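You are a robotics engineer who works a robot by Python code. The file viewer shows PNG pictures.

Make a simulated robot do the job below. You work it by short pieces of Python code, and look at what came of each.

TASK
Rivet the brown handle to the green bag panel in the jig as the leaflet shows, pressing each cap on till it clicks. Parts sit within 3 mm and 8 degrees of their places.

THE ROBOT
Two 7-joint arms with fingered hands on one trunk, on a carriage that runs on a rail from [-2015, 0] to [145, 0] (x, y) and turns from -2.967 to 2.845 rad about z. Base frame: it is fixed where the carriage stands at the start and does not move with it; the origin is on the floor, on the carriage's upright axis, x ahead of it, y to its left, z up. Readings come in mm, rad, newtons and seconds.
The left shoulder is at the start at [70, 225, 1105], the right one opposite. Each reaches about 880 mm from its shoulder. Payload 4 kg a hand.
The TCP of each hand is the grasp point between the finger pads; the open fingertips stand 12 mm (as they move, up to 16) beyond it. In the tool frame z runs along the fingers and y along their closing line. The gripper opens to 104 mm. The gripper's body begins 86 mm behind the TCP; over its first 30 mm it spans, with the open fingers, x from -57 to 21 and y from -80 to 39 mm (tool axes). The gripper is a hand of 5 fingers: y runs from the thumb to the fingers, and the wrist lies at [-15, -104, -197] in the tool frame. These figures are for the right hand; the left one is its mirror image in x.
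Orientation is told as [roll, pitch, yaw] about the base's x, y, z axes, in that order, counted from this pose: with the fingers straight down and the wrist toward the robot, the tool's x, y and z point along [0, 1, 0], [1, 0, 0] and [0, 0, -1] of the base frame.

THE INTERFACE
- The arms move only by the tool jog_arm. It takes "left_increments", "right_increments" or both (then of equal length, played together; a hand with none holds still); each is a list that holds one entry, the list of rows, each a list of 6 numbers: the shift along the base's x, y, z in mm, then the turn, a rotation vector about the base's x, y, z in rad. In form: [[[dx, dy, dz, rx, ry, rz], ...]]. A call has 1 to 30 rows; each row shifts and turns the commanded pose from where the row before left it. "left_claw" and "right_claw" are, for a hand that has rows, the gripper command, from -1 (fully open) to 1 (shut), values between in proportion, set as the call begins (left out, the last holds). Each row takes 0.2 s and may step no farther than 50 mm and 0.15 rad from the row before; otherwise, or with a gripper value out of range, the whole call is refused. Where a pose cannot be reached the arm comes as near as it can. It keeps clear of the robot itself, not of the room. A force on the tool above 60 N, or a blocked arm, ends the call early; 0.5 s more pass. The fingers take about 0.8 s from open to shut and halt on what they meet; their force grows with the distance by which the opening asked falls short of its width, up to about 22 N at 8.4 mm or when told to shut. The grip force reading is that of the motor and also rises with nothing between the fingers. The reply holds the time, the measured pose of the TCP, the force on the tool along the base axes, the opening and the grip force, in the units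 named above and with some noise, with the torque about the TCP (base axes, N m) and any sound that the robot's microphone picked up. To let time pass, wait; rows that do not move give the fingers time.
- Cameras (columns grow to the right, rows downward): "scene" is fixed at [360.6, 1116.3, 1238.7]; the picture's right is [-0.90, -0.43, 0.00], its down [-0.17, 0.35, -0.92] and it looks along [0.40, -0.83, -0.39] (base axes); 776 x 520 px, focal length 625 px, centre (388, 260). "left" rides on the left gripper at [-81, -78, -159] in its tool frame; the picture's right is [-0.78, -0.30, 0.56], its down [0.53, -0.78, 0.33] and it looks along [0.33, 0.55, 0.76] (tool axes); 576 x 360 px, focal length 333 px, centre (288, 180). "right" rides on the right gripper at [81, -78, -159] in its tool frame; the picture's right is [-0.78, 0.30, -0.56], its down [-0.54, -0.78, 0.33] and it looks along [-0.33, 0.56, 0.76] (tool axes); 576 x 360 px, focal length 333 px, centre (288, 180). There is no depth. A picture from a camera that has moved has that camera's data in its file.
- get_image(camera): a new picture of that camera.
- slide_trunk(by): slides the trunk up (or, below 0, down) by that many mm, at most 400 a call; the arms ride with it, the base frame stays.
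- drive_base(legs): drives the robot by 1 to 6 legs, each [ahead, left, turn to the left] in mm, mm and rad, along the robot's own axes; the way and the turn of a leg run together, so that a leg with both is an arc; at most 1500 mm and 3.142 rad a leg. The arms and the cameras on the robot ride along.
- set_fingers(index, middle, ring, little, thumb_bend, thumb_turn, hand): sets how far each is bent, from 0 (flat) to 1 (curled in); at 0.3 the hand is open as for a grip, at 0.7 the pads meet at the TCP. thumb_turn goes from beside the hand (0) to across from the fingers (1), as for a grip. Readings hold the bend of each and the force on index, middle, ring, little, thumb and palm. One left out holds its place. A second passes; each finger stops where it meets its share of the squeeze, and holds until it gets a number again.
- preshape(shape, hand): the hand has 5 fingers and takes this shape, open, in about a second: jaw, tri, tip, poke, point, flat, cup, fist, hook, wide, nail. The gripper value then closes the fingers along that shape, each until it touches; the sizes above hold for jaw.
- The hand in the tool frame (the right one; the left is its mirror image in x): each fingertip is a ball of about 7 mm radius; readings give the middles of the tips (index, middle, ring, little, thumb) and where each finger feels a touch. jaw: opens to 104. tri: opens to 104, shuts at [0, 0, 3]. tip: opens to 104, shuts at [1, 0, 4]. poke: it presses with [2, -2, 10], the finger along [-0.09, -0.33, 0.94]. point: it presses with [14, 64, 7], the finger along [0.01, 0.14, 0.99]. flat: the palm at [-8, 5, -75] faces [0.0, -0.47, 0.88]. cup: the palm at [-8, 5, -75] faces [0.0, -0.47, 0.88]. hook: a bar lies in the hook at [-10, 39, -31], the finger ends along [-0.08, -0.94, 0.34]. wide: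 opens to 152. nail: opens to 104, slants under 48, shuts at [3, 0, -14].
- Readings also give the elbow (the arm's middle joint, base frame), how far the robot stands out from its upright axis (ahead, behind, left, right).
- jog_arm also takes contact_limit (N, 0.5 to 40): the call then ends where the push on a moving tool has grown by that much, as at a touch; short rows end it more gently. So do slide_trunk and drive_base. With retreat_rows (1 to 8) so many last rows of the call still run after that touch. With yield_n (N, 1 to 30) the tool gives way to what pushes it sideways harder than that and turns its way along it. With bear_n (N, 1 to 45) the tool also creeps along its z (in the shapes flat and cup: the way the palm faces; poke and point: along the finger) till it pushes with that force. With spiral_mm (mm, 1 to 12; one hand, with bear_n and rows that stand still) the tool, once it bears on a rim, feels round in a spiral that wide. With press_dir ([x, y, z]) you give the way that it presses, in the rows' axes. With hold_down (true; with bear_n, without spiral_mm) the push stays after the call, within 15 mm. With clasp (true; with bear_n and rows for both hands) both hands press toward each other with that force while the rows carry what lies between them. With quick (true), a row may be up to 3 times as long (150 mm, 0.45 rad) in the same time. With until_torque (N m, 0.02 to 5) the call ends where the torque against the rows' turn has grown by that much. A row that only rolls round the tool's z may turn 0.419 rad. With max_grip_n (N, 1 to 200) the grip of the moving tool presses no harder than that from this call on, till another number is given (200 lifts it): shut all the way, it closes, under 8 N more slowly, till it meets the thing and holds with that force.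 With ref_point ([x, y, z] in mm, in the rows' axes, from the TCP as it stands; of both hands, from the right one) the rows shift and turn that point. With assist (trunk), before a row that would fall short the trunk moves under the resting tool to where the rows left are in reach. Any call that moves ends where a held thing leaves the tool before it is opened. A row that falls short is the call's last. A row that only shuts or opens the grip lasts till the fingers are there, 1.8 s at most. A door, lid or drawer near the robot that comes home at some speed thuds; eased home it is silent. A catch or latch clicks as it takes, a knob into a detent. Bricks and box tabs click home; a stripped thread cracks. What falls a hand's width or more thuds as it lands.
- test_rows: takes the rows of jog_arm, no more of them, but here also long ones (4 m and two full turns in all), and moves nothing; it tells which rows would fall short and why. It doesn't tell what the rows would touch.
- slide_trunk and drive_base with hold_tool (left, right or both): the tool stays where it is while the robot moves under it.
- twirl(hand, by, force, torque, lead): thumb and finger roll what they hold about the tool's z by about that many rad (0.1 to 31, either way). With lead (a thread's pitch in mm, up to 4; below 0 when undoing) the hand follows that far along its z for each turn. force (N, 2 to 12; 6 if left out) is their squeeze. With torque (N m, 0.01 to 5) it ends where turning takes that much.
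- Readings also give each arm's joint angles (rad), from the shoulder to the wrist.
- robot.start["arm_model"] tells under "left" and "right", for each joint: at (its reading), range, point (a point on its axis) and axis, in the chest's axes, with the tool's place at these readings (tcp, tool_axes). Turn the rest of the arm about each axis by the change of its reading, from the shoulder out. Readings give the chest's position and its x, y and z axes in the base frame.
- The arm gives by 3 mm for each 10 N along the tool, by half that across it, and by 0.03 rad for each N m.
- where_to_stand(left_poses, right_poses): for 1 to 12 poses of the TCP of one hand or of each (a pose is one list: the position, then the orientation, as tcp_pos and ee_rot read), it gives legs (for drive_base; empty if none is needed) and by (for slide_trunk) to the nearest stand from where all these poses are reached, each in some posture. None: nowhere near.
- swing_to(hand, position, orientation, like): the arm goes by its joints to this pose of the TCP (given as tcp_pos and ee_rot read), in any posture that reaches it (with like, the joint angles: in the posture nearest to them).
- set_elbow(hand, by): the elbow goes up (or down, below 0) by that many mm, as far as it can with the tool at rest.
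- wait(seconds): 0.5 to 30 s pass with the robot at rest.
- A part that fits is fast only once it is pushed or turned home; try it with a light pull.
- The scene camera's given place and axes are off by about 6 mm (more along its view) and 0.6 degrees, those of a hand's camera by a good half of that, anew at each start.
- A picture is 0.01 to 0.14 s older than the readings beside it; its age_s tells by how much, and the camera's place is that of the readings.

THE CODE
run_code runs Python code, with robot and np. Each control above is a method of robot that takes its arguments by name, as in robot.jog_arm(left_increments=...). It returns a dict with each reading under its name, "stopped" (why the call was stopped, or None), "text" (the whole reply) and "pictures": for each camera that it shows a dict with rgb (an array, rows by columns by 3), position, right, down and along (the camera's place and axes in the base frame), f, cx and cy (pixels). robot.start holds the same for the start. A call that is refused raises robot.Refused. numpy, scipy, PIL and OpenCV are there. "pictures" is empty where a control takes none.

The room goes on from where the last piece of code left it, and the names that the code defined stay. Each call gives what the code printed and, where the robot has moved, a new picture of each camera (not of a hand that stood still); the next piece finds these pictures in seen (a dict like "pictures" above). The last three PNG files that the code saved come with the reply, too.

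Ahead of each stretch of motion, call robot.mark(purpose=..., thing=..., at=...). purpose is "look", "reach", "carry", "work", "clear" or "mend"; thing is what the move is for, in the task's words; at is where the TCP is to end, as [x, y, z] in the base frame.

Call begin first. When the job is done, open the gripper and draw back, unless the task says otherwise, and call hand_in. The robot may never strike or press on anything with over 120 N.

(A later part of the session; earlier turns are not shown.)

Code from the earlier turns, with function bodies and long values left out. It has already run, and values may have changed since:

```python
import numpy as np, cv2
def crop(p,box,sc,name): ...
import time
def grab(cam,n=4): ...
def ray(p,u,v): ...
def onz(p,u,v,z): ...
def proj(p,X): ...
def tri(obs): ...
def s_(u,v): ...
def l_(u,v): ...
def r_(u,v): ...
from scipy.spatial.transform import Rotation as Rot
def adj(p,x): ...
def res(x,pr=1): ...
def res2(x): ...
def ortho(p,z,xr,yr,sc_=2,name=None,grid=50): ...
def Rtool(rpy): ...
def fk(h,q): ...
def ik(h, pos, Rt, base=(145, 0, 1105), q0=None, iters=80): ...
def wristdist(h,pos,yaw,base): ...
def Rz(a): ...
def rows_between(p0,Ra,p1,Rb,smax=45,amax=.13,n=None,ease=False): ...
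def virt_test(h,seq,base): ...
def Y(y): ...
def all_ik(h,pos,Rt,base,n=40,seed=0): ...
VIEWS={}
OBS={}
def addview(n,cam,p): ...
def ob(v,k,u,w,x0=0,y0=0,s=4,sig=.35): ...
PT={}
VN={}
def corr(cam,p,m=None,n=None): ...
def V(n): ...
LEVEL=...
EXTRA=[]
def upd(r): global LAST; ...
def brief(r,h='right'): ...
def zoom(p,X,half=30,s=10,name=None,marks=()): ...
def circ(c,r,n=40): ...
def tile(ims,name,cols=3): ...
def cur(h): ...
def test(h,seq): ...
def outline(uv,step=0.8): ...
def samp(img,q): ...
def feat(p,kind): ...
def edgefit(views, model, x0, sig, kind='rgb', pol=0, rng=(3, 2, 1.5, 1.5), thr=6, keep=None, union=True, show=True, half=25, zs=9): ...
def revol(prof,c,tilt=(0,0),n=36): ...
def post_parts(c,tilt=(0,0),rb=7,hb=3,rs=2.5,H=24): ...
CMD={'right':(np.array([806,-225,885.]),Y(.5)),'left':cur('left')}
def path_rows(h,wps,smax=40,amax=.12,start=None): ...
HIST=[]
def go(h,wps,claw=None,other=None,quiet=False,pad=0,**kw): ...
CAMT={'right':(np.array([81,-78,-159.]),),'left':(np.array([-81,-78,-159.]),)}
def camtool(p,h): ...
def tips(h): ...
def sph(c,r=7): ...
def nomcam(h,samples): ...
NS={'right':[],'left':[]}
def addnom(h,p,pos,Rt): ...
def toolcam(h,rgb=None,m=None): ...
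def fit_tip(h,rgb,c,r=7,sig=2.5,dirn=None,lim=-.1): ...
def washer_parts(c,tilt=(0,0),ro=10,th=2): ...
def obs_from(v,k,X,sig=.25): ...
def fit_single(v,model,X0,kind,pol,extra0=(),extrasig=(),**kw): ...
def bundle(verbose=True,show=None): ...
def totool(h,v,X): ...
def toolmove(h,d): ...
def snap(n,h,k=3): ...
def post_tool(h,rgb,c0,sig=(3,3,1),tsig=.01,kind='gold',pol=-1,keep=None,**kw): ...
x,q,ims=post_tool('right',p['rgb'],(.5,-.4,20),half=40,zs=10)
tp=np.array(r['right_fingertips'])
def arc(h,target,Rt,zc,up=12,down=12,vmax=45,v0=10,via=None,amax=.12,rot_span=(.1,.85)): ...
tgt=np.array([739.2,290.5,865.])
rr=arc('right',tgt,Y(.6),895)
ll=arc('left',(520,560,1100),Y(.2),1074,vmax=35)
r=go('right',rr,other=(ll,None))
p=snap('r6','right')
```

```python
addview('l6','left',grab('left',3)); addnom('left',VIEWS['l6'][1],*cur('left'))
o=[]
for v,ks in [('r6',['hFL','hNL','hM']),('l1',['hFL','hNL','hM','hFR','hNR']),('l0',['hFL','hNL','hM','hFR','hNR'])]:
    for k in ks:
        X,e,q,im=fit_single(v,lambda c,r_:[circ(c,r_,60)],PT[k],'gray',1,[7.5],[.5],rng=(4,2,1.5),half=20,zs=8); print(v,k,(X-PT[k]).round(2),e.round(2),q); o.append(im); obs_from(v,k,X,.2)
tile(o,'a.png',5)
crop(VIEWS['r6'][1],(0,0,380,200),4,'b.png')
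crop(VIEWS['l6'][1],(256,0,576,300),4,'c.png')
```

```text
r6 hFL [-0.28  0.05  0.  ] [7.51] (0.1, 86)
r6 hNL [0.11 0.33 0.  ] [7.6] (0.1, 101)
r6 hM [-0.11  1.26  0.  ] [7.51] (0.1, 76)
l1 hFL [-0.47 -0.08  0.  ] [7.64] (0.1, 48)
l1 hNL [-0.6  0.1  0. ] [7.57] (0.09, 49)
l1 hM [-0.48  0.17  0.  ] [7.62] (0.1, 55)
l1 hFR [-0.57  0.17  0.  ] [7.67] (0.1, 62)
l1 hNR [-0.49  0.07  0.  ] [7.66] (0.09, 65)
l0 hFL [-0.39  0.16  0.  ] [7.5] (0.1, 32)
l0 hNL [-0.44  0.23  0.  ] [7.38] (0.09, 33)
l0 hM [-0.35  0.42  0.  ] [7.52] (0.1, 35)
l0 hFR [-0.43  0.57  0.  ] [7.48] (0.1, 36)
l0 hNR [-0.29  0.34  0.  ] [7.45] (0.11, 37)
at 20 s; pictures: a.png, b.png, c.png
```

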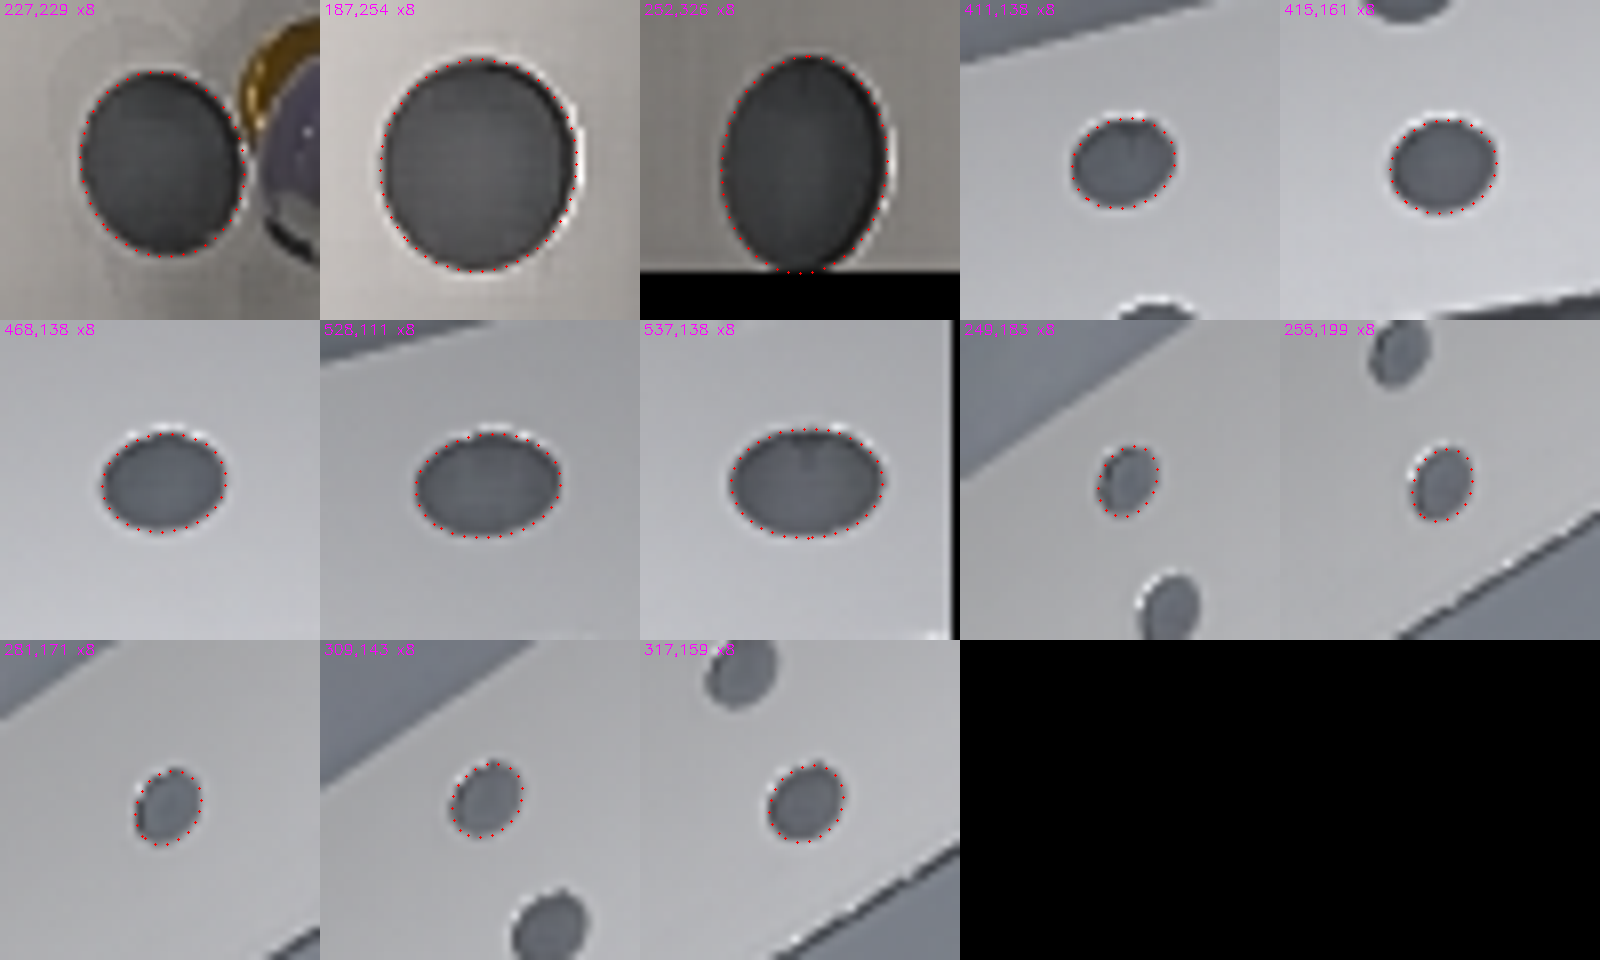

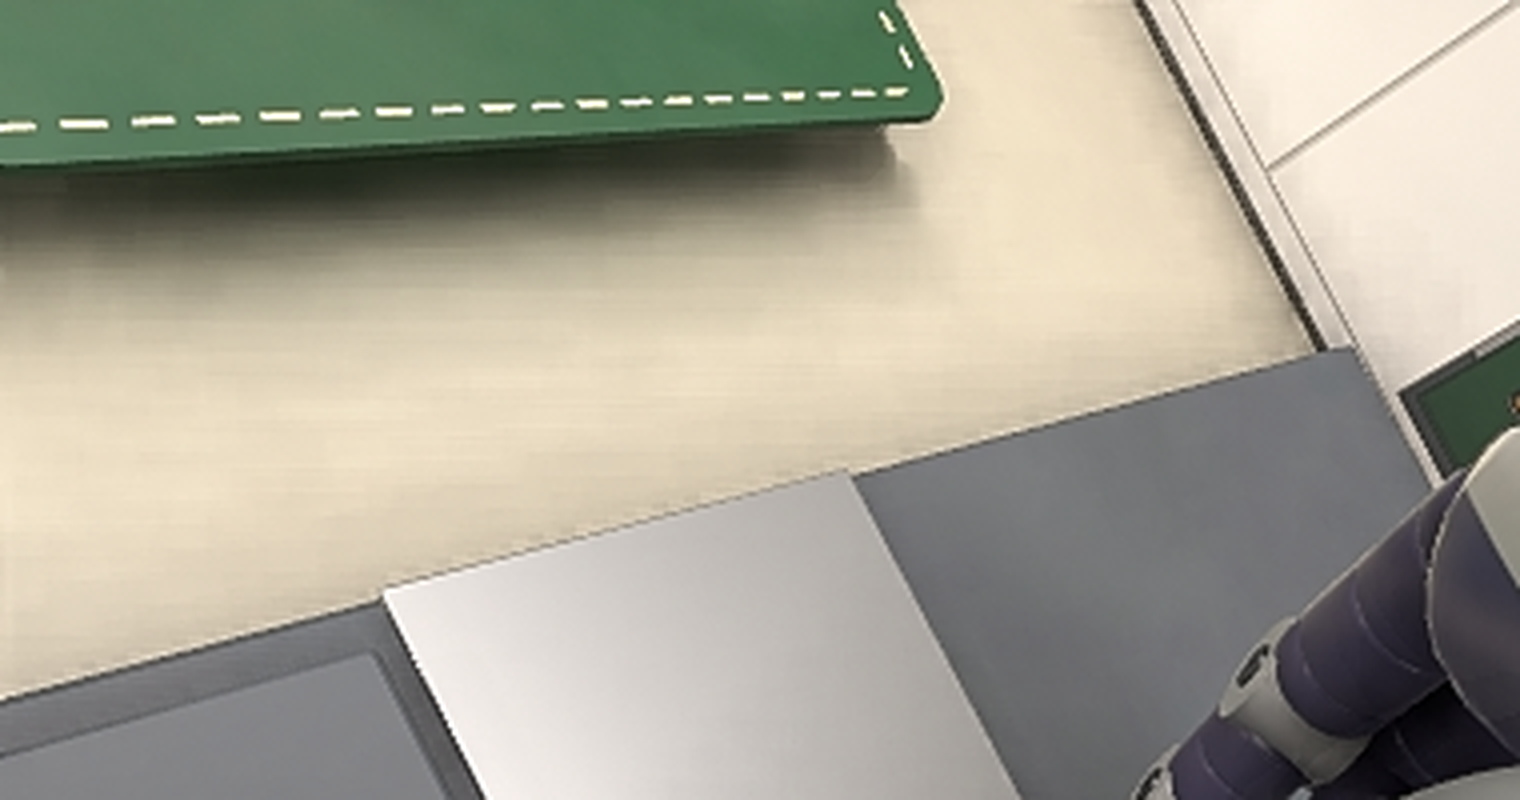

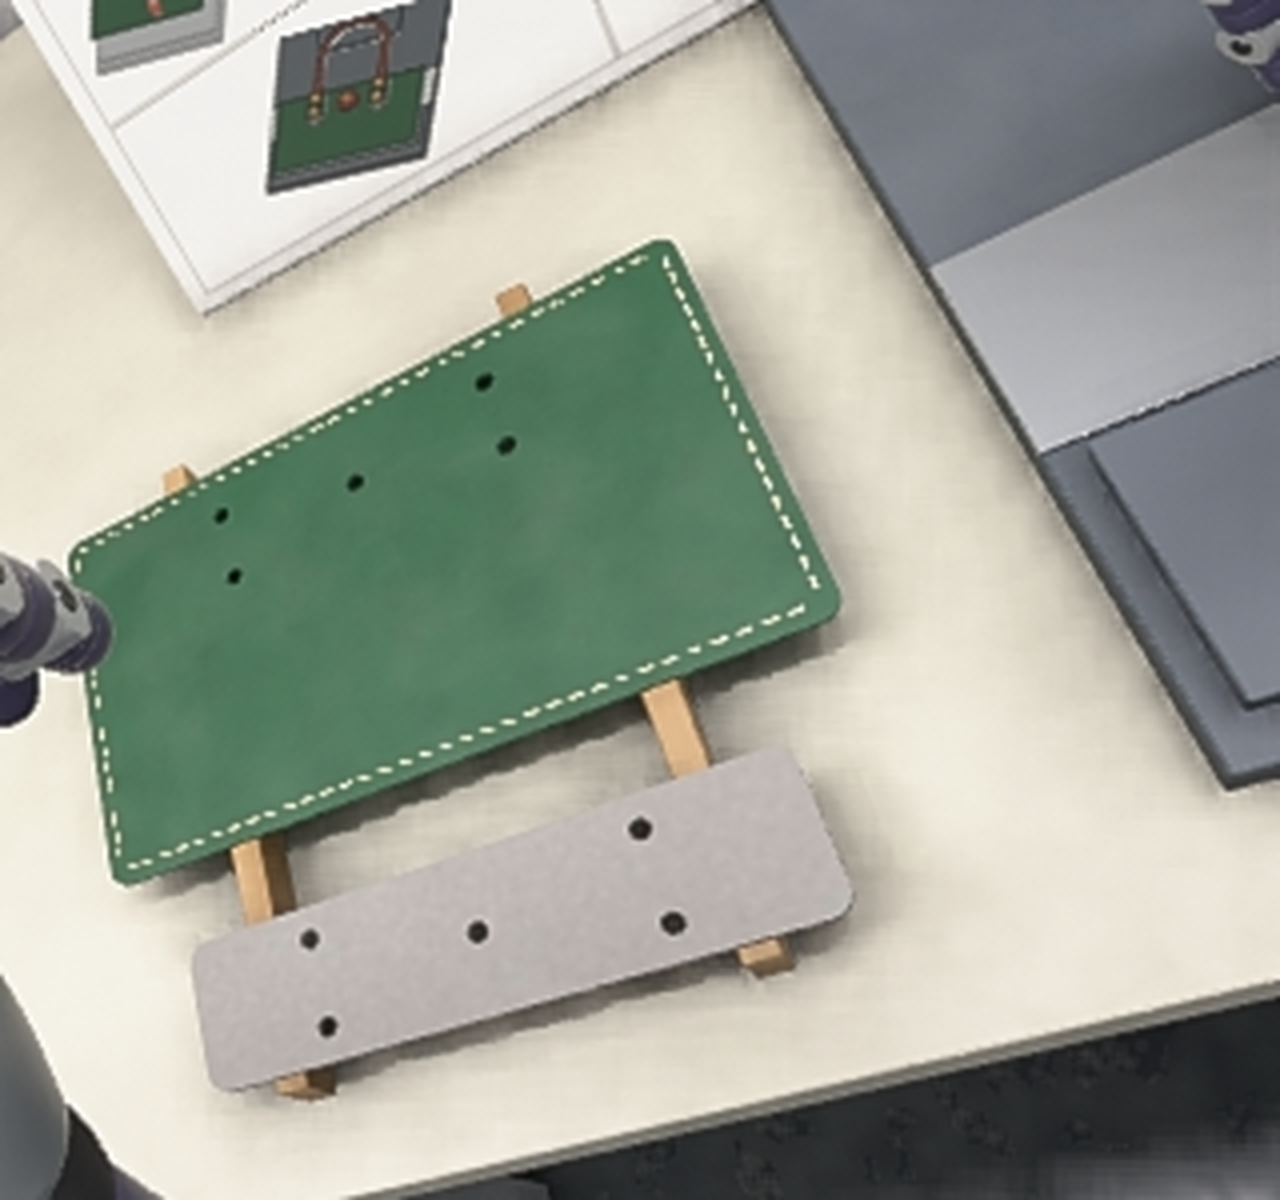

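```python
def grab(cam,n=3):
    ps=[]
    for i in range(n+8):
        p=robot.get_image(camera=cam)['pictures'][cam]
        if ps and cam!='scene' and np.abs(p['position']-ps[-1]['position']).max()>1e-6 and i<6: ps=[]
        ps.append(p)
        if len(ps)>=n+1: break
    ps=ps[1:] if len(ps)>1 else ps
    q=dict(ps[-1]); q['rgb']=np.clip(np.mean([a['rgb'].astype(float) for a in ps],0)+.5,0,255).astype(np.uint8)
    for k in ['position','right','down','along']: q[k]=np.mean([a[k] for a in ps],0)
    return q
p=snap('r6','right'); addview('s6','scene',grab('scene',4))
for k in ['hFL','hNL','hM']:
    X,e,q,im=fit_single('r6',lambda c,r_:[circ(c,r_,60)],PT[k],'gray',1,[7.5],[.5],rng=(4,2,1.5),half=20,zs=8); obs_from('r6',k,X,.2)
for k,(u,v) in {'jFL':(1352,346),'stFL':(848,469),'stNL':(384,592),'sFL':(373,653)}.items(): ob('r6',k,u,v,sig=.5)
for k,(u,v) in {'stFL':(932,268),'stNL':(1038,449),'sFL':(1089,439),'sNL':(1251,702),'jNL':(1233,777),'gFR':(484,382),'gNR':(506,444),'gM':(355,482),'gFL':(221,516),'gNL':(234,576),'fFR':(640,828),'fNR':(673,923),'fM':(477,931),'fFL':(309,938),'fNL':(327,1026)}.items(): ob('l6',k,u,v,256,0)
for k,(u,v) in {'gFR':(587,224),'gNR':(670,244),'gM':(518,326),'gFL':(347,419),'gNL':(438,446),'fFR':(1131,350),'fNR':(1234,375),'fM':(1100,475),'fFL':(949,588),'fNL':(1064,623),'sFL':(1119,93)}.items(): ob('s0',k,u,v,130,290)
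for k,(u,v) in {'stFL':(400,636),'stNL':(417,848),'sFL':(440,856),'gNR':(58,703)}.items(): ob('l1',k,u,v,260,0)
LEVEL[1]=['hFR','hNR','hM','hFL','hNL']; LEVEL+=[['stFR','stFL','stNL'],['gFR','gNR','gM','gFL','gNL'],['fFR','fNR','fM','fFL','fNL']]; LEVEL[6].append('sFL')
def pattern(pre):
    def e(D):
        c=D[pre+'M'][:2]; d=D[pre+'FL'][:2]+D[pre+'NL'][:2]-D[pre+'FR'][:2]-D[pre+'NR'][:2]; ey=d/np.linalg.norm(d); ex=np.array([ey[1],-ey[0]])
        return np.concatenate([D[pre+k][:2]-c-ex*a-ey*b for k,a,b in [('FL',16,60),('NL',-16,60),('FR',16,-60),('NR',-16,-60)]])/.1
    return e
EXTRA+=[pattern('h'),pattern('g'),pattern('f')]
t0=time.time(); bundle(); print(time.time()-t0)
def post_parts(c,tilt=(0,0),rb=6.85,hb=3.6,rs=2.8,H=24):
    return [revol([(rb-.6,0),(rb,.6),(rb,hb-.6),(rb-.6,hb)],c,tilt),revol([(rs,hb),(rs,H-2.6),(1.2,H)],c,tilt)]
def goldmask(p):
    a=p['rgb'].astype(float); return (a[...,0]-a[...,2])/(a[...,0]+a[...,2]+30)
def keep_gold(views,fingers=True):
    G=[goldmask(p) for p in views]; B=[p['rgb'].astype(float) for p in views]
    def k(vi,j,q,n):
        gi=samp(G[vi][...,None],q-n*1.5)[:,0]; o=samp(B[vi],q+n*2.0)
        purple=(o[:,2]-o[:,1]>6)&(o[:,0]-o[:,1]>1)
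        return (gi>.2)&~purple
    return k
vs=[V('r6'),V('s6')]; c0=cur('right')[0]+[0,0,-21]
x,q,ims=edgefit(vs,lambda x:post_parts(x[:3],x[3:5]),list(c0)+[0,0],[3,3,3,.05,.05],'gold',-1,rng=(3,2,1.5,1.5),keep=keep_gold(vs),half=25,zs=14)
print(x.round(3),q,'offset to hole',(PT['hFL']-x[:3]).round(2),'in tool',totool('right','r6',x[:3]).round(2)); tile(ims,'a.png')
```

```text
scene [-1.6234 -2.389   4.9177  0.0117  0.0071  0.0179] sd [1.989  2.0291 1.9827 0.0013 0.0014 0.0016]
left [-0.3559  1.7022 -1.8731 -0.0028 -0.0034 -0.0019] sd [1.3666 1.3246 1.9431 0.0024 0.0023 0.0018]
right [ 0.9555  2.7147  3.425  -0.003   0.003  -0.0024] sd [0.7354 0.7042 2.1754 0.0021 0.0024 0.0018]
P4 [ 804.3 -226.2  801.2]; W1 [ 716.2 -156.   812.4]; W2 [ 721.1 -309.6  803.1]; W3 [ 843.5 -347.7  803. ]; W4 [ 956.4 -218.1  803. ]; bFR [907.1 155.  829.8]; bNL [859.8 304.5 829.9]; bNR [859.6 155.5 830.1]; fFL [607.7 650.5 831.4]; fFR [607.5 530.5 831.4]; fM [591.6 590.5 831.4]; fNL [575.7 650.6 831.3]; fNR [575.5 530.6 831.3]; gFL [799.7 650.5 829.7]; gFR [799.6 530.5 829.7]; gM [783.6 590.5 829.7]; gNL [767.7 650.5 829.7]; gNR [767.6 530.5 829.8]; hFL [739.1 290.3 822.3]; hFR [739.1 170.3 822.4]; hM [723.1 230.3 822.3]; hNL [707.1 290.3 822.4]; hNR [707.1 170.3 822.4]; hdL1 [1013.8   45.3  827.5]; hdL2 [983.   37.3 825.2]; hdR1 [1044.8  -70.9  829.6]; hdR2 [1014.3  -78.7  826.6]; jFL [922.9 383.7 817.5]; jFR [922.8  76.4 817.2]; jNL [573.8 384.7 817.3]; jNR [572.3  75.3 817.4]; mFR [ 758.9 -248.9  807.4]; mNL [569.3  29.5 807.3]; mNR [ 569.4 -248.7  807.4]; rl1 [ 823.5 -135.1  815.4]; rl2 [ 949.8 -134.8  813.8]; rl3 [ 897.3 -185.6  814.7]; rl4 [ 862.1 -185.2  813.1]; sFL [677.9 374.2 827.8]; sNL [588.6 374.6 827.4]; sNR [588.5  86.7 827.6]; stFL [764.  384.7 820.5]; stFR [764.5  76.6 820.4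]; stNL [684.7 384.9 820.4]; tF [1244.9 -440.9  798.5]; tN [ 525.5 -441.   798.5]; tab1a [773.1  21.1 810.2]; tab1b [765.3 -10.4 813.7]
5.861308336257935
[738.943 289.438 846.092  -0.041   0.042] (0.24, 62) offset to hole [  0.11   0.86 -23.81] in tool [-0.85 -0.47 18.67]
at 20 s; pictures: a.png
```

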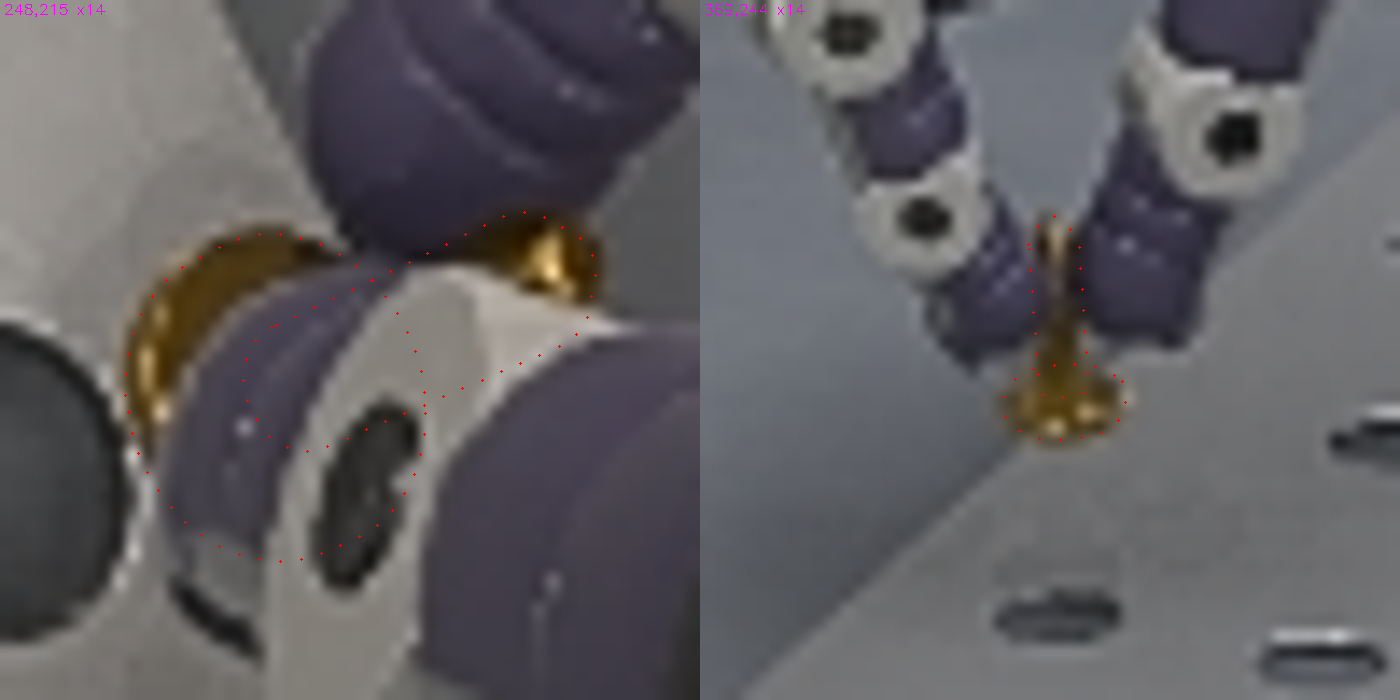

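```python
p0=CMD['right'][0].copy(); a=p0+[0.1,0.8,-10]
r=go('right',[(a,None,5),(a+[0,0,-11],None,4),(a+[0,0,-21],None,1)],contact_limit=2)
print(p0, r['right_touch'] if 'right_touch' in r else '')
p=snap('r7','right'); addview('s7','scene',grab('scene',4))
tile([zoom(V('r7'),PT['hFL'],30,12,marks=[circ(PT['hFL'],7.5)]),zoom(V('s7'),PT['hFL']+[0,0,8],24,15,marks=[circ(PT['hFL'],7.5,16)])],'a.png')
```

```text
STOPPED: stopped in row 15 (right hand): the force on the tool changed by as much as was asked; the commanded pose now lies on the row's line, as far along as the tool got
t 23.3 right pos [740.1, 290.2, 837.0] rot [0.0, -0.001, 0.6] F [0.9, 0.6, 0.5] T [0.0, 0.01, 0.02] w 3.0 ff [3.8, 0.0, 0.1, 0.1, 3.5, 0.0]
   > right_touch: [[-1.2, 4.2, 3.8], -, -, -, [-1.0, -0.8, 2.4]]
   > right joints allow a turn about the tool's z of: [1.222, -1.571]
   > stopped in row 15 (right hand): the force on the tool changed by as much as was asked; the commanded pose now lies on the row's line, as far along as the tool got
   meas-cmd [ 0.8 -1.1  3. ] [ 0.001 -0.001 -0.   ]
[739.2 290.5 865. ] [[-1.2, 4.2, 3.8], None, None, None, [-1.0, -0.8, 2.4]]
at 23 s; pictures: scene, right, a.png
```

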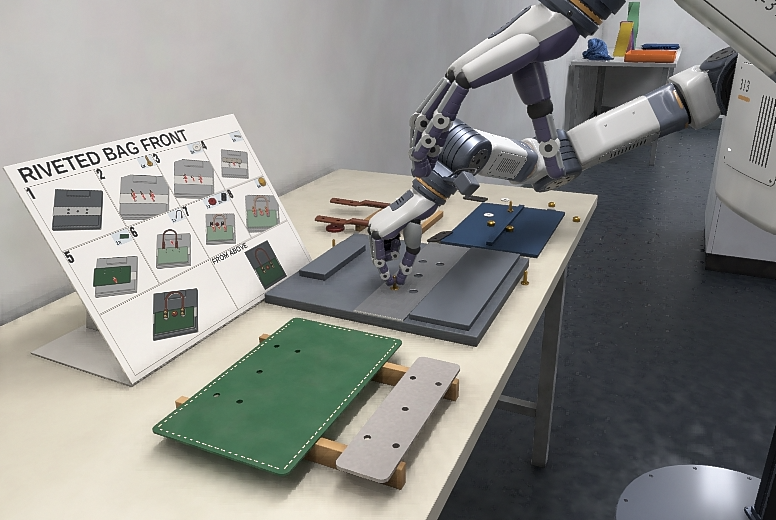

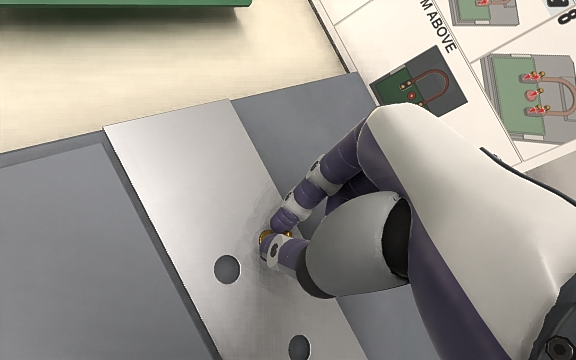

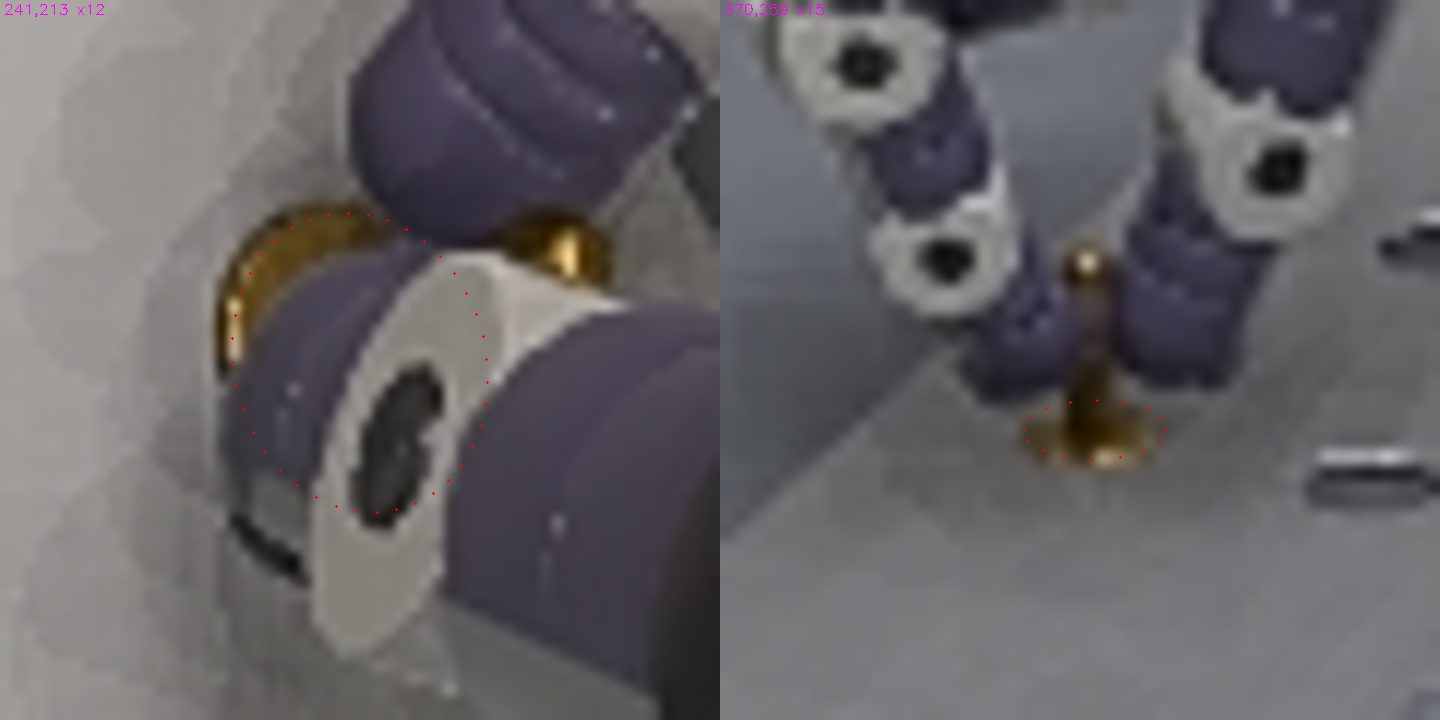

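```python
def loc_post(v,uv,z):
    X0=onz(V(v),uv[0],uv[1],z+2); X0[2]=z
    X,e,q,im=fit_single(v,lambda c:post_parts(c),X0,'blue',1,rng=(3,2,1.5),half=20,zs=8); return X,im
PT['P5'],i1=loc_post('r0',(1036/4,332/4),801.2); print(PT['P5'])
PT['P3']=onz(V('r0'),530/4,440/4,812.5); print(PT['P3'], tri([(V('r0'),530/4,440/4),(V('s0'),290+882/4,160+201/4)]))
print(tri([(V('r1'),580/4,155/4),(V('s0'),290+174/4,160+318/4),(V('l0'),216+350/4,293/4)]), tri([(V('l0'),216+740/4,1062/4),(V('s0'),290+940/4,160+492/4)]))
GP=np.array([0.7,0,19.5])
def hover_for(X,Rt,g,dz): return np.array(X)-Rt@g+[0,0,dz]
robot.mark(purpose='clear',thing='rivet post',at=[740,290,870])
r=go('right',[(CMD['right'][0],None)],claw=.62,pad=1,quiet=True); print(r['right_width'])
robot.mark(purpose='reach',thing='rivet post',at=[float(a) for a in hover_for(PT['P5'],Y(.35),GP,0).round()])
r=go('right',arc('right',hover_for(PT['P5'],Y(.35),GP,19),Y(.35),885,up=18),claw=.55)
p=snap('r8','right'); addview('s8','scene',grab('scene',4))
def fused(h,p,wc=.3):
    ps,A=nomcam(h,NS[h]); ps=(ps*len(NS[h])+CAMT[h][0]*3)/(len(NS[h])+3)
    Ac=np.stack([p['right'],p['down'],p['along']],1); Rc=Ac@A.T; pc=p['position']-Rc@ps
    pm,Rm=cur(h); w=np.array([1,1,wc]); w=w/w.sum()
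    pos=w[0]*pc+w[1]*pm+w[2]*CMD[h][0]; M=w[0]*Rc+w[1]*Rm+w[2]*CMD[h][1]; U,_,Vt=np.linalg.svd(M); Rt=U@Vt
    q=dict(p); AA=Rt@A; q.update(position=pos+Rt@ps,right=AA[:,0],down=AA[:,1],along=AA[:,2]); return q
def snap(n,h,k=3,wc=.3):
    p=grab(h,k); addnom(h,p,*cur(h)); q=fused(h,p,wc); addview(n,h,q); VN.pop(n,None); return q
p=snap('r8','right')
X,e,q,im=fit_single('r8',lambda c:post_parts(c),PT['P5'],'blue',1,rng=(5,3,2,1.5),half=30,zs=10); print(X,q,totool('right','r8',X))
tile([im,zoom(V('s8'),PT['hFL']+[0,0,8],20,15,marks=[circ(PT['hFL'],7.5,16)])],'a.png')
```

```text
[ 881.28263761 -335.46069798  801.2       ]
[ 680.47620167 -205.41331639  812.5       ] (array([ 680.8, -205.3,  811.9]), [array([-0. ,  0.1]), array([-0., -0.])])
(array([934. , 142.1, 824.5]), [array([-0. ,  0.1]), array([0.2, 0.3]), array([-0.4, -0.4])]) (array([563.2, 150.2, 803.3]), [array([0.1, 0.1]), array([-0.1, -0. ])])
21.2
t 29.3 right pos [882.5, -336.1, 840.4] rot [-0.001, -0.001, 0.35] F [-0.5, -0.2, 0.6] T [0.0, 0.0, 0.02] w 24.9 ff [0.0, 0.1, 0.0, 0.1, 0.1, 0.1]
   > right joints allow a turn about the tool's z of: [2.618, -1.222]
   meas-cmd [1.  0.  0.7] [-0.001 -0.001 -0.   ]
[ 881.36400899 -335.22293075  801.2       ] (0.1, 102) [ 0.82479328 -0.3544084  38.996251  ]
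at 29 s; pictures: scene, right, a.png
```

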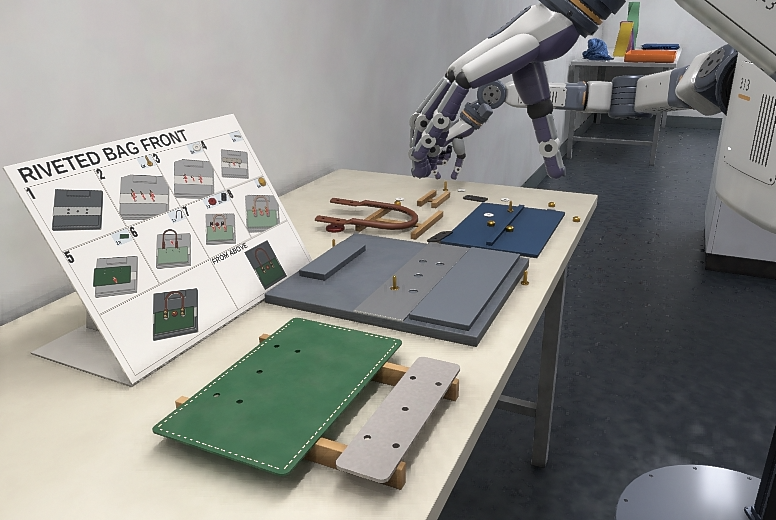

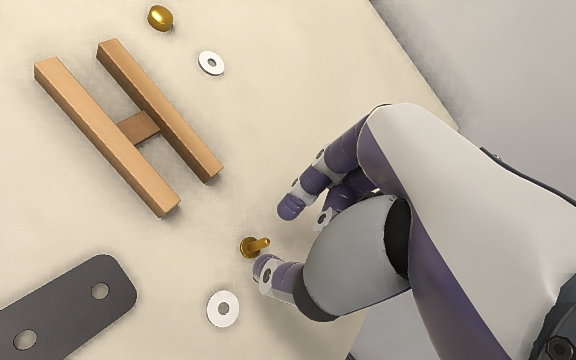

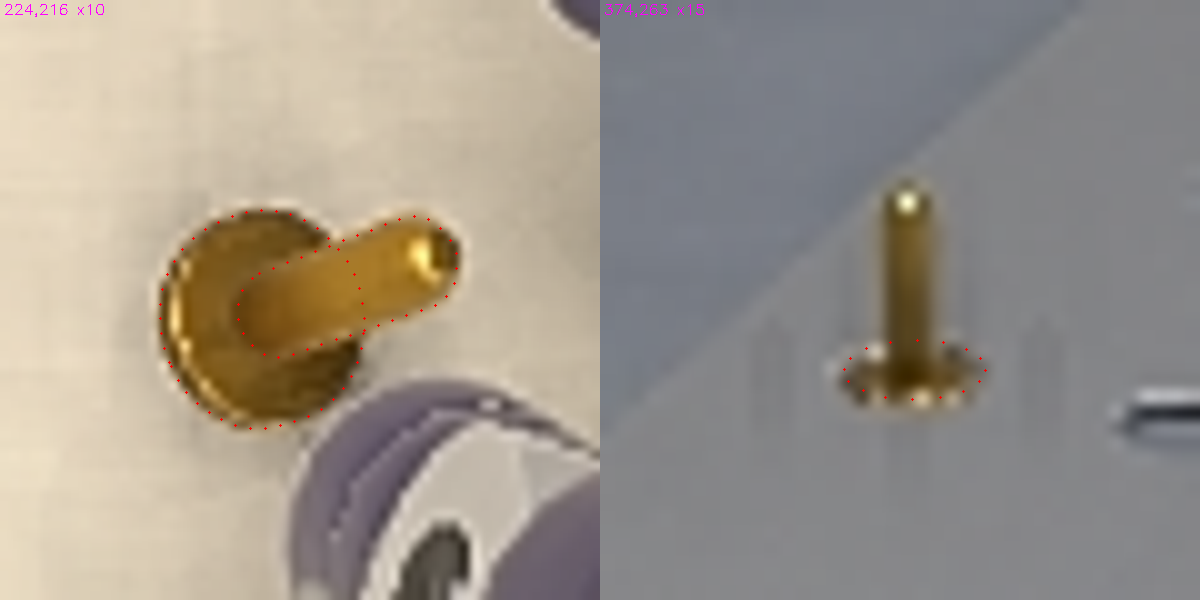

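```python
obs_from('r8','P5',X)
def pick_post(v,X):
    t=totool('right',v,X); d=t-GP
    go('right',[(toolmove('right',(d[0],d[1],d[2]*.55)),None),(toolmove('right',d),None,5)],claw=.72,quiet=True)
    r=go('right',[(CMD['right'][0],None)],claw=1,max_grip_n=8,quiet=True); print('grip',r['right_width'],r['right_finger forces'],r.get('right_touch'),r['right_tcp_pos'])
    return r
def measure_post(n,hole,others):
    p=snap('r'+n,'right'); addview('s'+n,'scene',grab('scene',4)); o=[]; ds=[]
    for k in [hole]+others:
        X,e,q,im=fit_single('r'+n,lambda c:[circ(c,7.53,60)],PT[k],'gray',1,rng=(4,2,1.5),half=20,zs=8,keep=lambda vi,j,q,n_:(samp(goldmask(p)[...,None],q+n_*2.5)[:,0]<.12)&(samp(p['rgb'].astype(float),q+n_*2.5)[:,1]>samp(p['rgb'].astype(float),q+n_*2.5)[:,2]-4)); print(k,(X-PT[k]).round(2),q); o.append(im)
        if q[1]>40: obs_from('r'+n,k,X,.2); ds.append(X-PT[k])
    pv=V('r'+n); pv['position']=pv['position']-ds[0]
    vs=[pv,V('s'+n)]; c0=cur('right')[0]+[0,0,-19]
    x,q,ims=edgefit(vs,lambda x:post_parts(x[:3],x[3:5],rb=7.1),list(c0)+[0,0],[3,3,1,.05,.05],'gold',-1,rng=(3,2,1.5,1.5),keep=keep_gold(vs),half=20,zs=12)
    off=PT[hole]-x[:3]; print(x.round(3),q,'offset to hole',off.round(2)); tile(ims+o,'a.png',3); return off
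r=pick_post('r8',X)
if r['right_finger forces'][0]>1.5:
    robot.mark(purpose='carry',thing='rivet post',at=[707,290,837])
    r=go('right',arc('right',PT['hNL']+[0.2,0.6,43],Y(.75),895,down=20))
    off=measure_post('9','hNL',['hM'])
```

```text
grip 10.2 [3.0, 0.0, 0.1, 0.0, 3.0, 0.0] [[-1.5, 2.7, 2.3], None, None, None, [-1.4, -3.0, 1.7]] [880.8, -334.4, 820.4]
STOPPED: stopped in row 4 (right hand): the held thing left the tool; the commanded pose is now the measured one
t 32.2 right pos [881.1, -333.9, 839.9] rot [0.0, -0.001, 0.354] F [-0.3, -1.0, -0.6] T [0.0, -0.02, -0.01] w 0.0 ff [0.0, 0.0, 0.0, 0.1, 0.0, 0.0]
   > right joints allow a turn about the tool's z of: [2.618, -1.222]
   > stopped in row 4 (right hand): the held thing left the tool; the commanded pose is now the measured one
   meas-cmd [ 173.8 -624.8  -25.5] [ 0.001 -0.001 -0.396]
hNL [0. 0. 0.] (None, 0)
hM [0. 0. 0.] (None, 0)
Traceback (most recent call last):
  File "code26", line 21, in <module>
    off=measure_post('9','hNL',['hM'])
  File "code26", line 13, in measure_post
    pv=V('r'+n); pv['position']=pv['position']-ds[0]
                                               ~~^^^
IndexError: list index out of range
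at 32 s; pictures: scene, right
```

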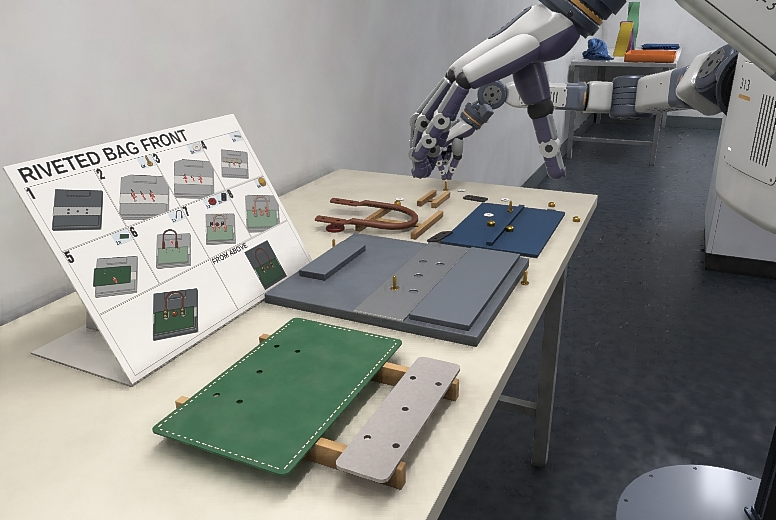

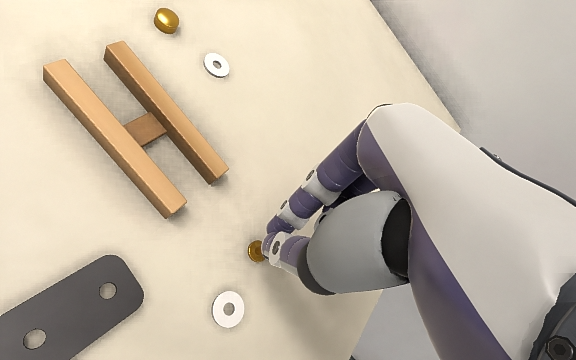

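```python
print(HIST[-2][2]['right_fingertips'],HIST[-2][2]['right_bend'],HIST[-3][2]['right_fingertips'],HIST[-3][2]['right_width'],HIST[-3][2]['right_tcp_pos'],HIST[-3][1]['right'][0],HIST[-1][2]['right_fingertips'])
p=snap('r9','right',wc=0)
o=[]
for v in ['r8','r9']:
  for k in ['W3','W4']:
    Xw,e,q,im=fit_single(v,lambda c:washer_parts(c,(0,0),9.9),PT[k],'blue',-1,rng=(5,3,2,1.5),half=30,zs=6); print(v,k,Xw,q); o.append(im); obs_from(v,k,Xw)
pv=V('r9')
X9,e,q,im=fit_single('r9',lambda c:post_parts(c),onz(pv,257,251,803)*[1,1,0]+[0,0,801.2],'blue',1,rng=(4,3,2,1.5),half=30,zs=10,keep=keep_gold([pv])); print(X9,q,totool('right','r9',X9), 'before',X)
tile([im,zoom(V('s9'),X9+[0,0,15],20,15)],'a.png'); tile(o,'b.png',4)
```

```text
[[1.1, 7.2, 2.0], [-8.1, -3.6, -56.9], [-24.6, -6.1, -63.9], [-36.1, -5.9, -68.4], [0.9, -8.4, 1.8]] [0.7, 1.0, 1.0, 1.0, 0.67, 1.0] [[2.4, 7.9, 1.8], [-7.6, -4.6, -50.5], [-24.5, -6.7, -59.3], [-36.0, -8.2, -65.0], [1.7, -9.3, 0.7]] 17.0 [880.5, -334.6, 820.0] [ 881.14695315 -336.12255734  820.203749  ] [[1.7, 4.8, 3.8], [-7.6, -3.8, -49.9], [-24.5, -6.8, -57.6], [-36.3, -8.8, -64.8], [-0.3, -6.1, 3.0]]
r8 W3 [ 843.41405323 -348.19134531  803.01400449] (0.3, 138)
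r8 W4 [ 957.36031735 -217.27109992  802.95612069] (0.3, 99)
r9 W3 [ 845.59419858 -348.97782249  803.01400449] (0.25, 136)
r9 W4 [ 960.77823762 -217.50995818  802.95612069] (0.3, 97)
[ 883.75982743 -338.3844351   801.2       ] (0.1, 60) [-4.97410297  0.31246213 38.9403114 ] before [ 881.36400899 -335.22293075  801.2       ]
at 32 s; pictures: a.png, b.png
```

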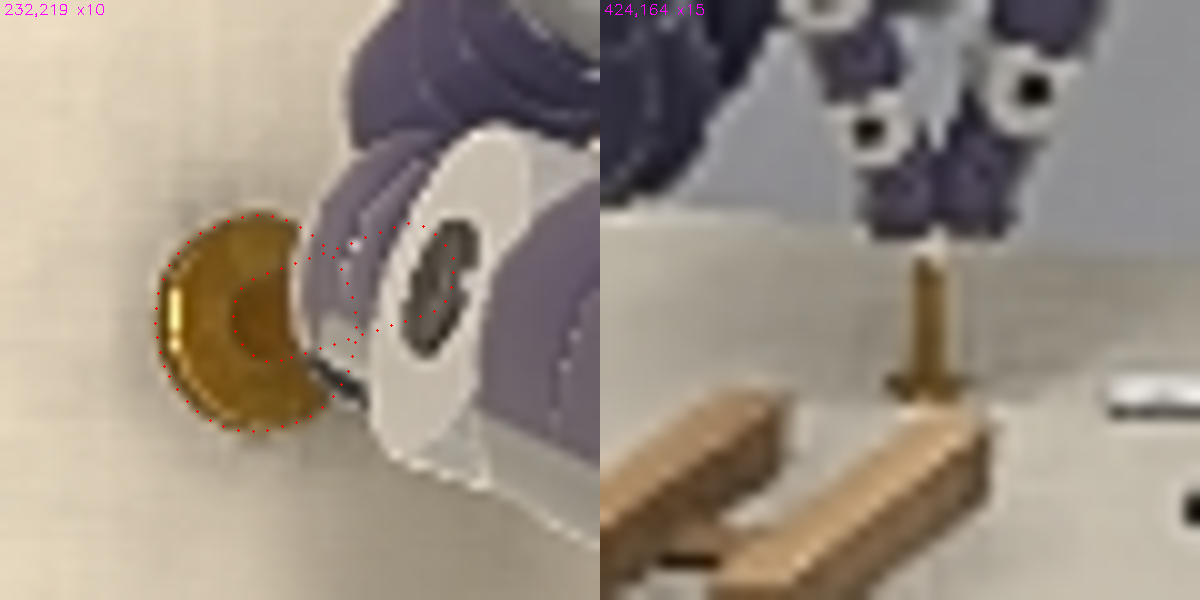

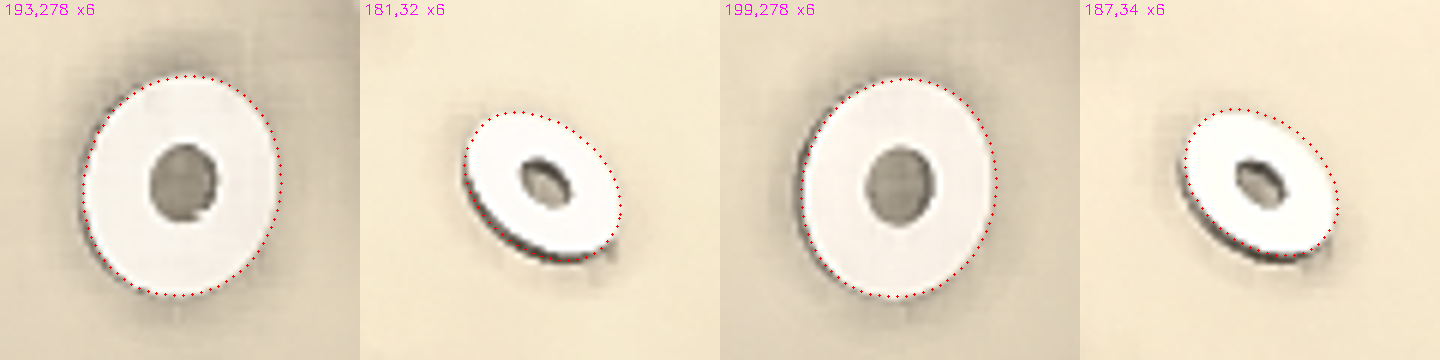

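```python
for h,e,r in HIST:
    print(r['time_s'],e['right'][0].round(1),r['right_tcp_pos'],'w',r['right_width'],'gf',r['right_grasp_force'],'ff',r['right_finger forces'][0],r['right_finger forces'][4],r['right_fingertips'][0],r['right_fingertips'][4],r['right_bend'][0],r['right_bend'][4:],r['right_force'],r.get('right_touch',[0]*5)[::4])
    t,Rm,_,_=fk('right',r['right_joint angles']); Rb=np.array(r['chest axes']).T; print('      fk',(Rz(.379)@t+[145,0,r['chest position'][2]]-e['right'][0]).round(1),r['chest position'],r['right_joint angles'])
```

```text
12.4 [ 803.2 -223.6  840. ] [802.3, -223.4, 839.4] w 34.4 gf 4.7 ff 0.0 0.0 [0.5, 21.2, 3.9] [-0.4, -27.2, 3.9] 0.58 [0.53, 1.0] [-0.8, 0.6, 0.6] [0, 0]
      fk [-0.9  0.1 -0.2] [146.3, -0.3, 1102.1] [0.524, 1.415, -0.609, 1.798, 1.276, -0.892, 0.25]
13.6 [ 806.9 -225.7  821.5] [807.8, -225.0, 820.5] w 14.9 gf 0.1 ff 0.1 0.0 [1.5, 13.9, 4.3] [-0.3, -15.0, 3.7] 0.64 [0.65, 1.0] [0.0, -1.0, -0.4] [0, 0]
      fk [-0.2  0.8 -1. ] [146.3, -0.3, 1102.1] [0.504, 1.389, -0.623, 1.766, 1.255, -0.86, 0.236]
14.1 [ 805.8 -226.3  821.5] [805.5, -225.8, 820.8] w 14.8 gf 0.0 ff 0.1 0.1 [1.5, 13.9, 4.3] [-0.3, -15.0, 3.7] 0.64 [0.65, 1.0] [0.3, 0.1, -0.6] [0, 0]
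      fk [-1.2  0.3 -1.2] [146.2, -0.3, 1102.1] [0.497, 1.398, -0.623, 1.773, 1.257, -0.853, 0.239]
15.8 [ 805.8 -226.3  821.5] [805.7, -225.7, 821.2] w 0.9 gf 3.2 ff 3.0 3.2 [0.8, 9.7, 3.6] [-0.1, -7.9, 2.8] 0.67 [0.7, 1.0] [-0.1, 0.3, -0.6] [[-1.2, 4.3, 3.6], [-0.4, -2.2, 3.0]]
      fk [-0.7  0.5 -0.3] [146.2, -0.2, 1102.1] [0.499, 1.398, -0.623, 1.773, 1.257, -0.853, 0.239]
19.7 [739.2 290.5 865. ] [739.4, 290.5, 864.2] w 1.6 gf 3.4 ff 2.8 2.7 [2.4, 9.0, 4.4] [1.2, -7.0, 3.1] 0.68 [0.7, 1.0] [0.1, 1.2, 0.4] [[-0.5, 4.0, 4.7], [-1.4, -1.4, 3.8]]
      fk [ 0.5 -0.4 -0.7] [145.0, 0.7, 1104.8] [1.131, 0.087, -1.019, 1.314, 0.543, -1.422, 0.742]
23.3 [739.3 291.3 834. ] [740.1, 290.2, 837.0] w 3.0 gf 4.5 ff 3.8 3.5 [0.6, 7.4, 3.7] [1.2, -7.0, 3.1] 0.69 [0.7, 1.0] [0.9, 0.6, 0.5] [[-1.2, 4.2, 3.8], [-1.0, -0.8, 2.4]]
      fk [-0.4 -0.2  2.6] [144.9, 0.7, 1104.8] [1.089, 0.086, -1.035, 1.297, 0.513, -1.375, 0.747]
24.8 [740.1 290.2 837. ] [740.2, 290.3, 836.8] w 21.2 gf 0.1 ff 0.1 0.0 [-0.5, 18.0, 3.7] [-0.6, -18.1, 3.1] 0.62 [0.62, 1.0] [0.0, -0.4, -0.4] [0, 0]
      fk [-1.2  0.9 -0.4] [145.0, 0.8, 1104.8] [1.089, 0.086, -1.035, 1.297, 0.513, -1.375, 0.747]
29.3 [ 881.5 -336.1  839.7] [882.5, -336.1, 840.4] w 24.9 gf 0.1 ff 0.0 0.1 [0.2, 18.8, 3.8] [-0.2, -20.1, 2.6] 0.61 [0.61, 1.0] [-0.5, -0.2, 0.6] [0, 0]
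      fk [ 0.5 -0.1  1.2] [144.9, 0.2, 1106.9] [0.56, 1.299, -0.487, 1.354, 1.365, -0.962, -0.068]
30.4 [ 881.1 -336.1  820.2] [880.5, -334.6, 820.0] w 17.0 gf 6.9 ff 2.0 2.0 [2.4, 7.9, 1.8] [1.7, -9.3, 0.7] 0.71 [0.65, 1.0] [-0.8, 0.2, -0.2] [[0.5, 3.0, 0.9], [-1.3, -1.1, 1.2]]
      fk [-0.7  1.7 -0.3] [144.9, 0.1, 1106.9] [0.525, 1.285, -0.494, 1.346, 1.36, -0.92, -0.07]
31.1 [ 881.1 -336.1  820.2] [880.8, -334.4, 820.4] w 10.2 gf 4.4 ff 3.0 3.0 [1.1, 7.2, 2.0] [0.9, -8.4, 1.8] 0.7 [0.67, 1.0] [-0.1, 0.0, 0.0] [[-1.5, 2.7, 2.3], [-1.4, -3.0, 1.7]]
      fk [-0.2  1.9  0.7] [144.7, 0.2, 1106.9] [0.527, 1.285, -0.494, 1.346, 1.36, -0.92, -0.07]
32.2 [707.3 290.9 865.4] [881.1, -333.9, 839.9] w 0.0 gf 8.4 ff 0.0 0.0 [1.7, 4.8, 3.8] [-0.3, -6.1, 3.0] 0.7 [0.7, 1.0] [-0.3, -1.0, -0.6] [0, 0]
      fk [ 173.  -624.4  -24.6] [145.9, -0.4, 1106.6] [0.548, 1.3, -0.476, 1.365, 1.365, -0.962, -0.065]
at 32 s; pictures: none, as the robot has not moved
```

```python
OBS.pop(('r9','W3'));OBS.pop(('r9','W4'));OBS.pop(('r8','W3'));OBS.pop(('r8','W4'))
robot.mark(purpose='mend',thing='rivet post',at=[884,-339,820])
d=totool('right','r9',X9)-GP
r=go('right',[(toolmove('right',(d[0],d[1],0)),None,3),(toolmove('right',d),None,7)],claw=.58,pad=1)
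print(r['right_fingertips'])
def see_post(n,zs,show=True):
    p=snap(n,'right'); pv=V(n); X0=cur('right')[0]+cur('right')[1]@GP; X0[2]=zs
    X,e,q,im=fit_single(n,lambda c:post_parts(c),X0,'blue' if zs<805 else 'red',1 if zs<805 else -1,rng=(5,3,2,1.5),half=36,zs=10,keep=keep_gold([pv])); t=totool('right',n,X); print('post',X.round(2),q,'tool',t.round(2))
    tile([im],'a.png'); return X,t
X,t=see_post('r10',801.2)
```

```text
t 33.9 right pos [883.2, -338.1, 820.8] rot [-0.001, 0.001, 0.354] F [0.6, 0.2, 0.6] T [0.0, 0.0, 0.0] w 19.6 ff [0.0, 0.1, 0.1, 0.1, 0.0, 0.0]
   > right joints allow a turn about the tool's z of: [2.618, -1.047]
   meas-cmd [-0.2  1.   0.3] [-0.002  0.002 -0.   ]
[[0.3, 17.3, 4.0], [-8.4, -3.7, -46.6], [-25.2, -7.3, -54.4], [-36.0, -7.8, -61.5], [0.1, -17.2, 3.4]]
post [ 882.63 -337.47  801.2 ] (0.1, 105) tool [ 1.09  0.01 19.99]
at 34 s; pictures: scene, right, a.png
```

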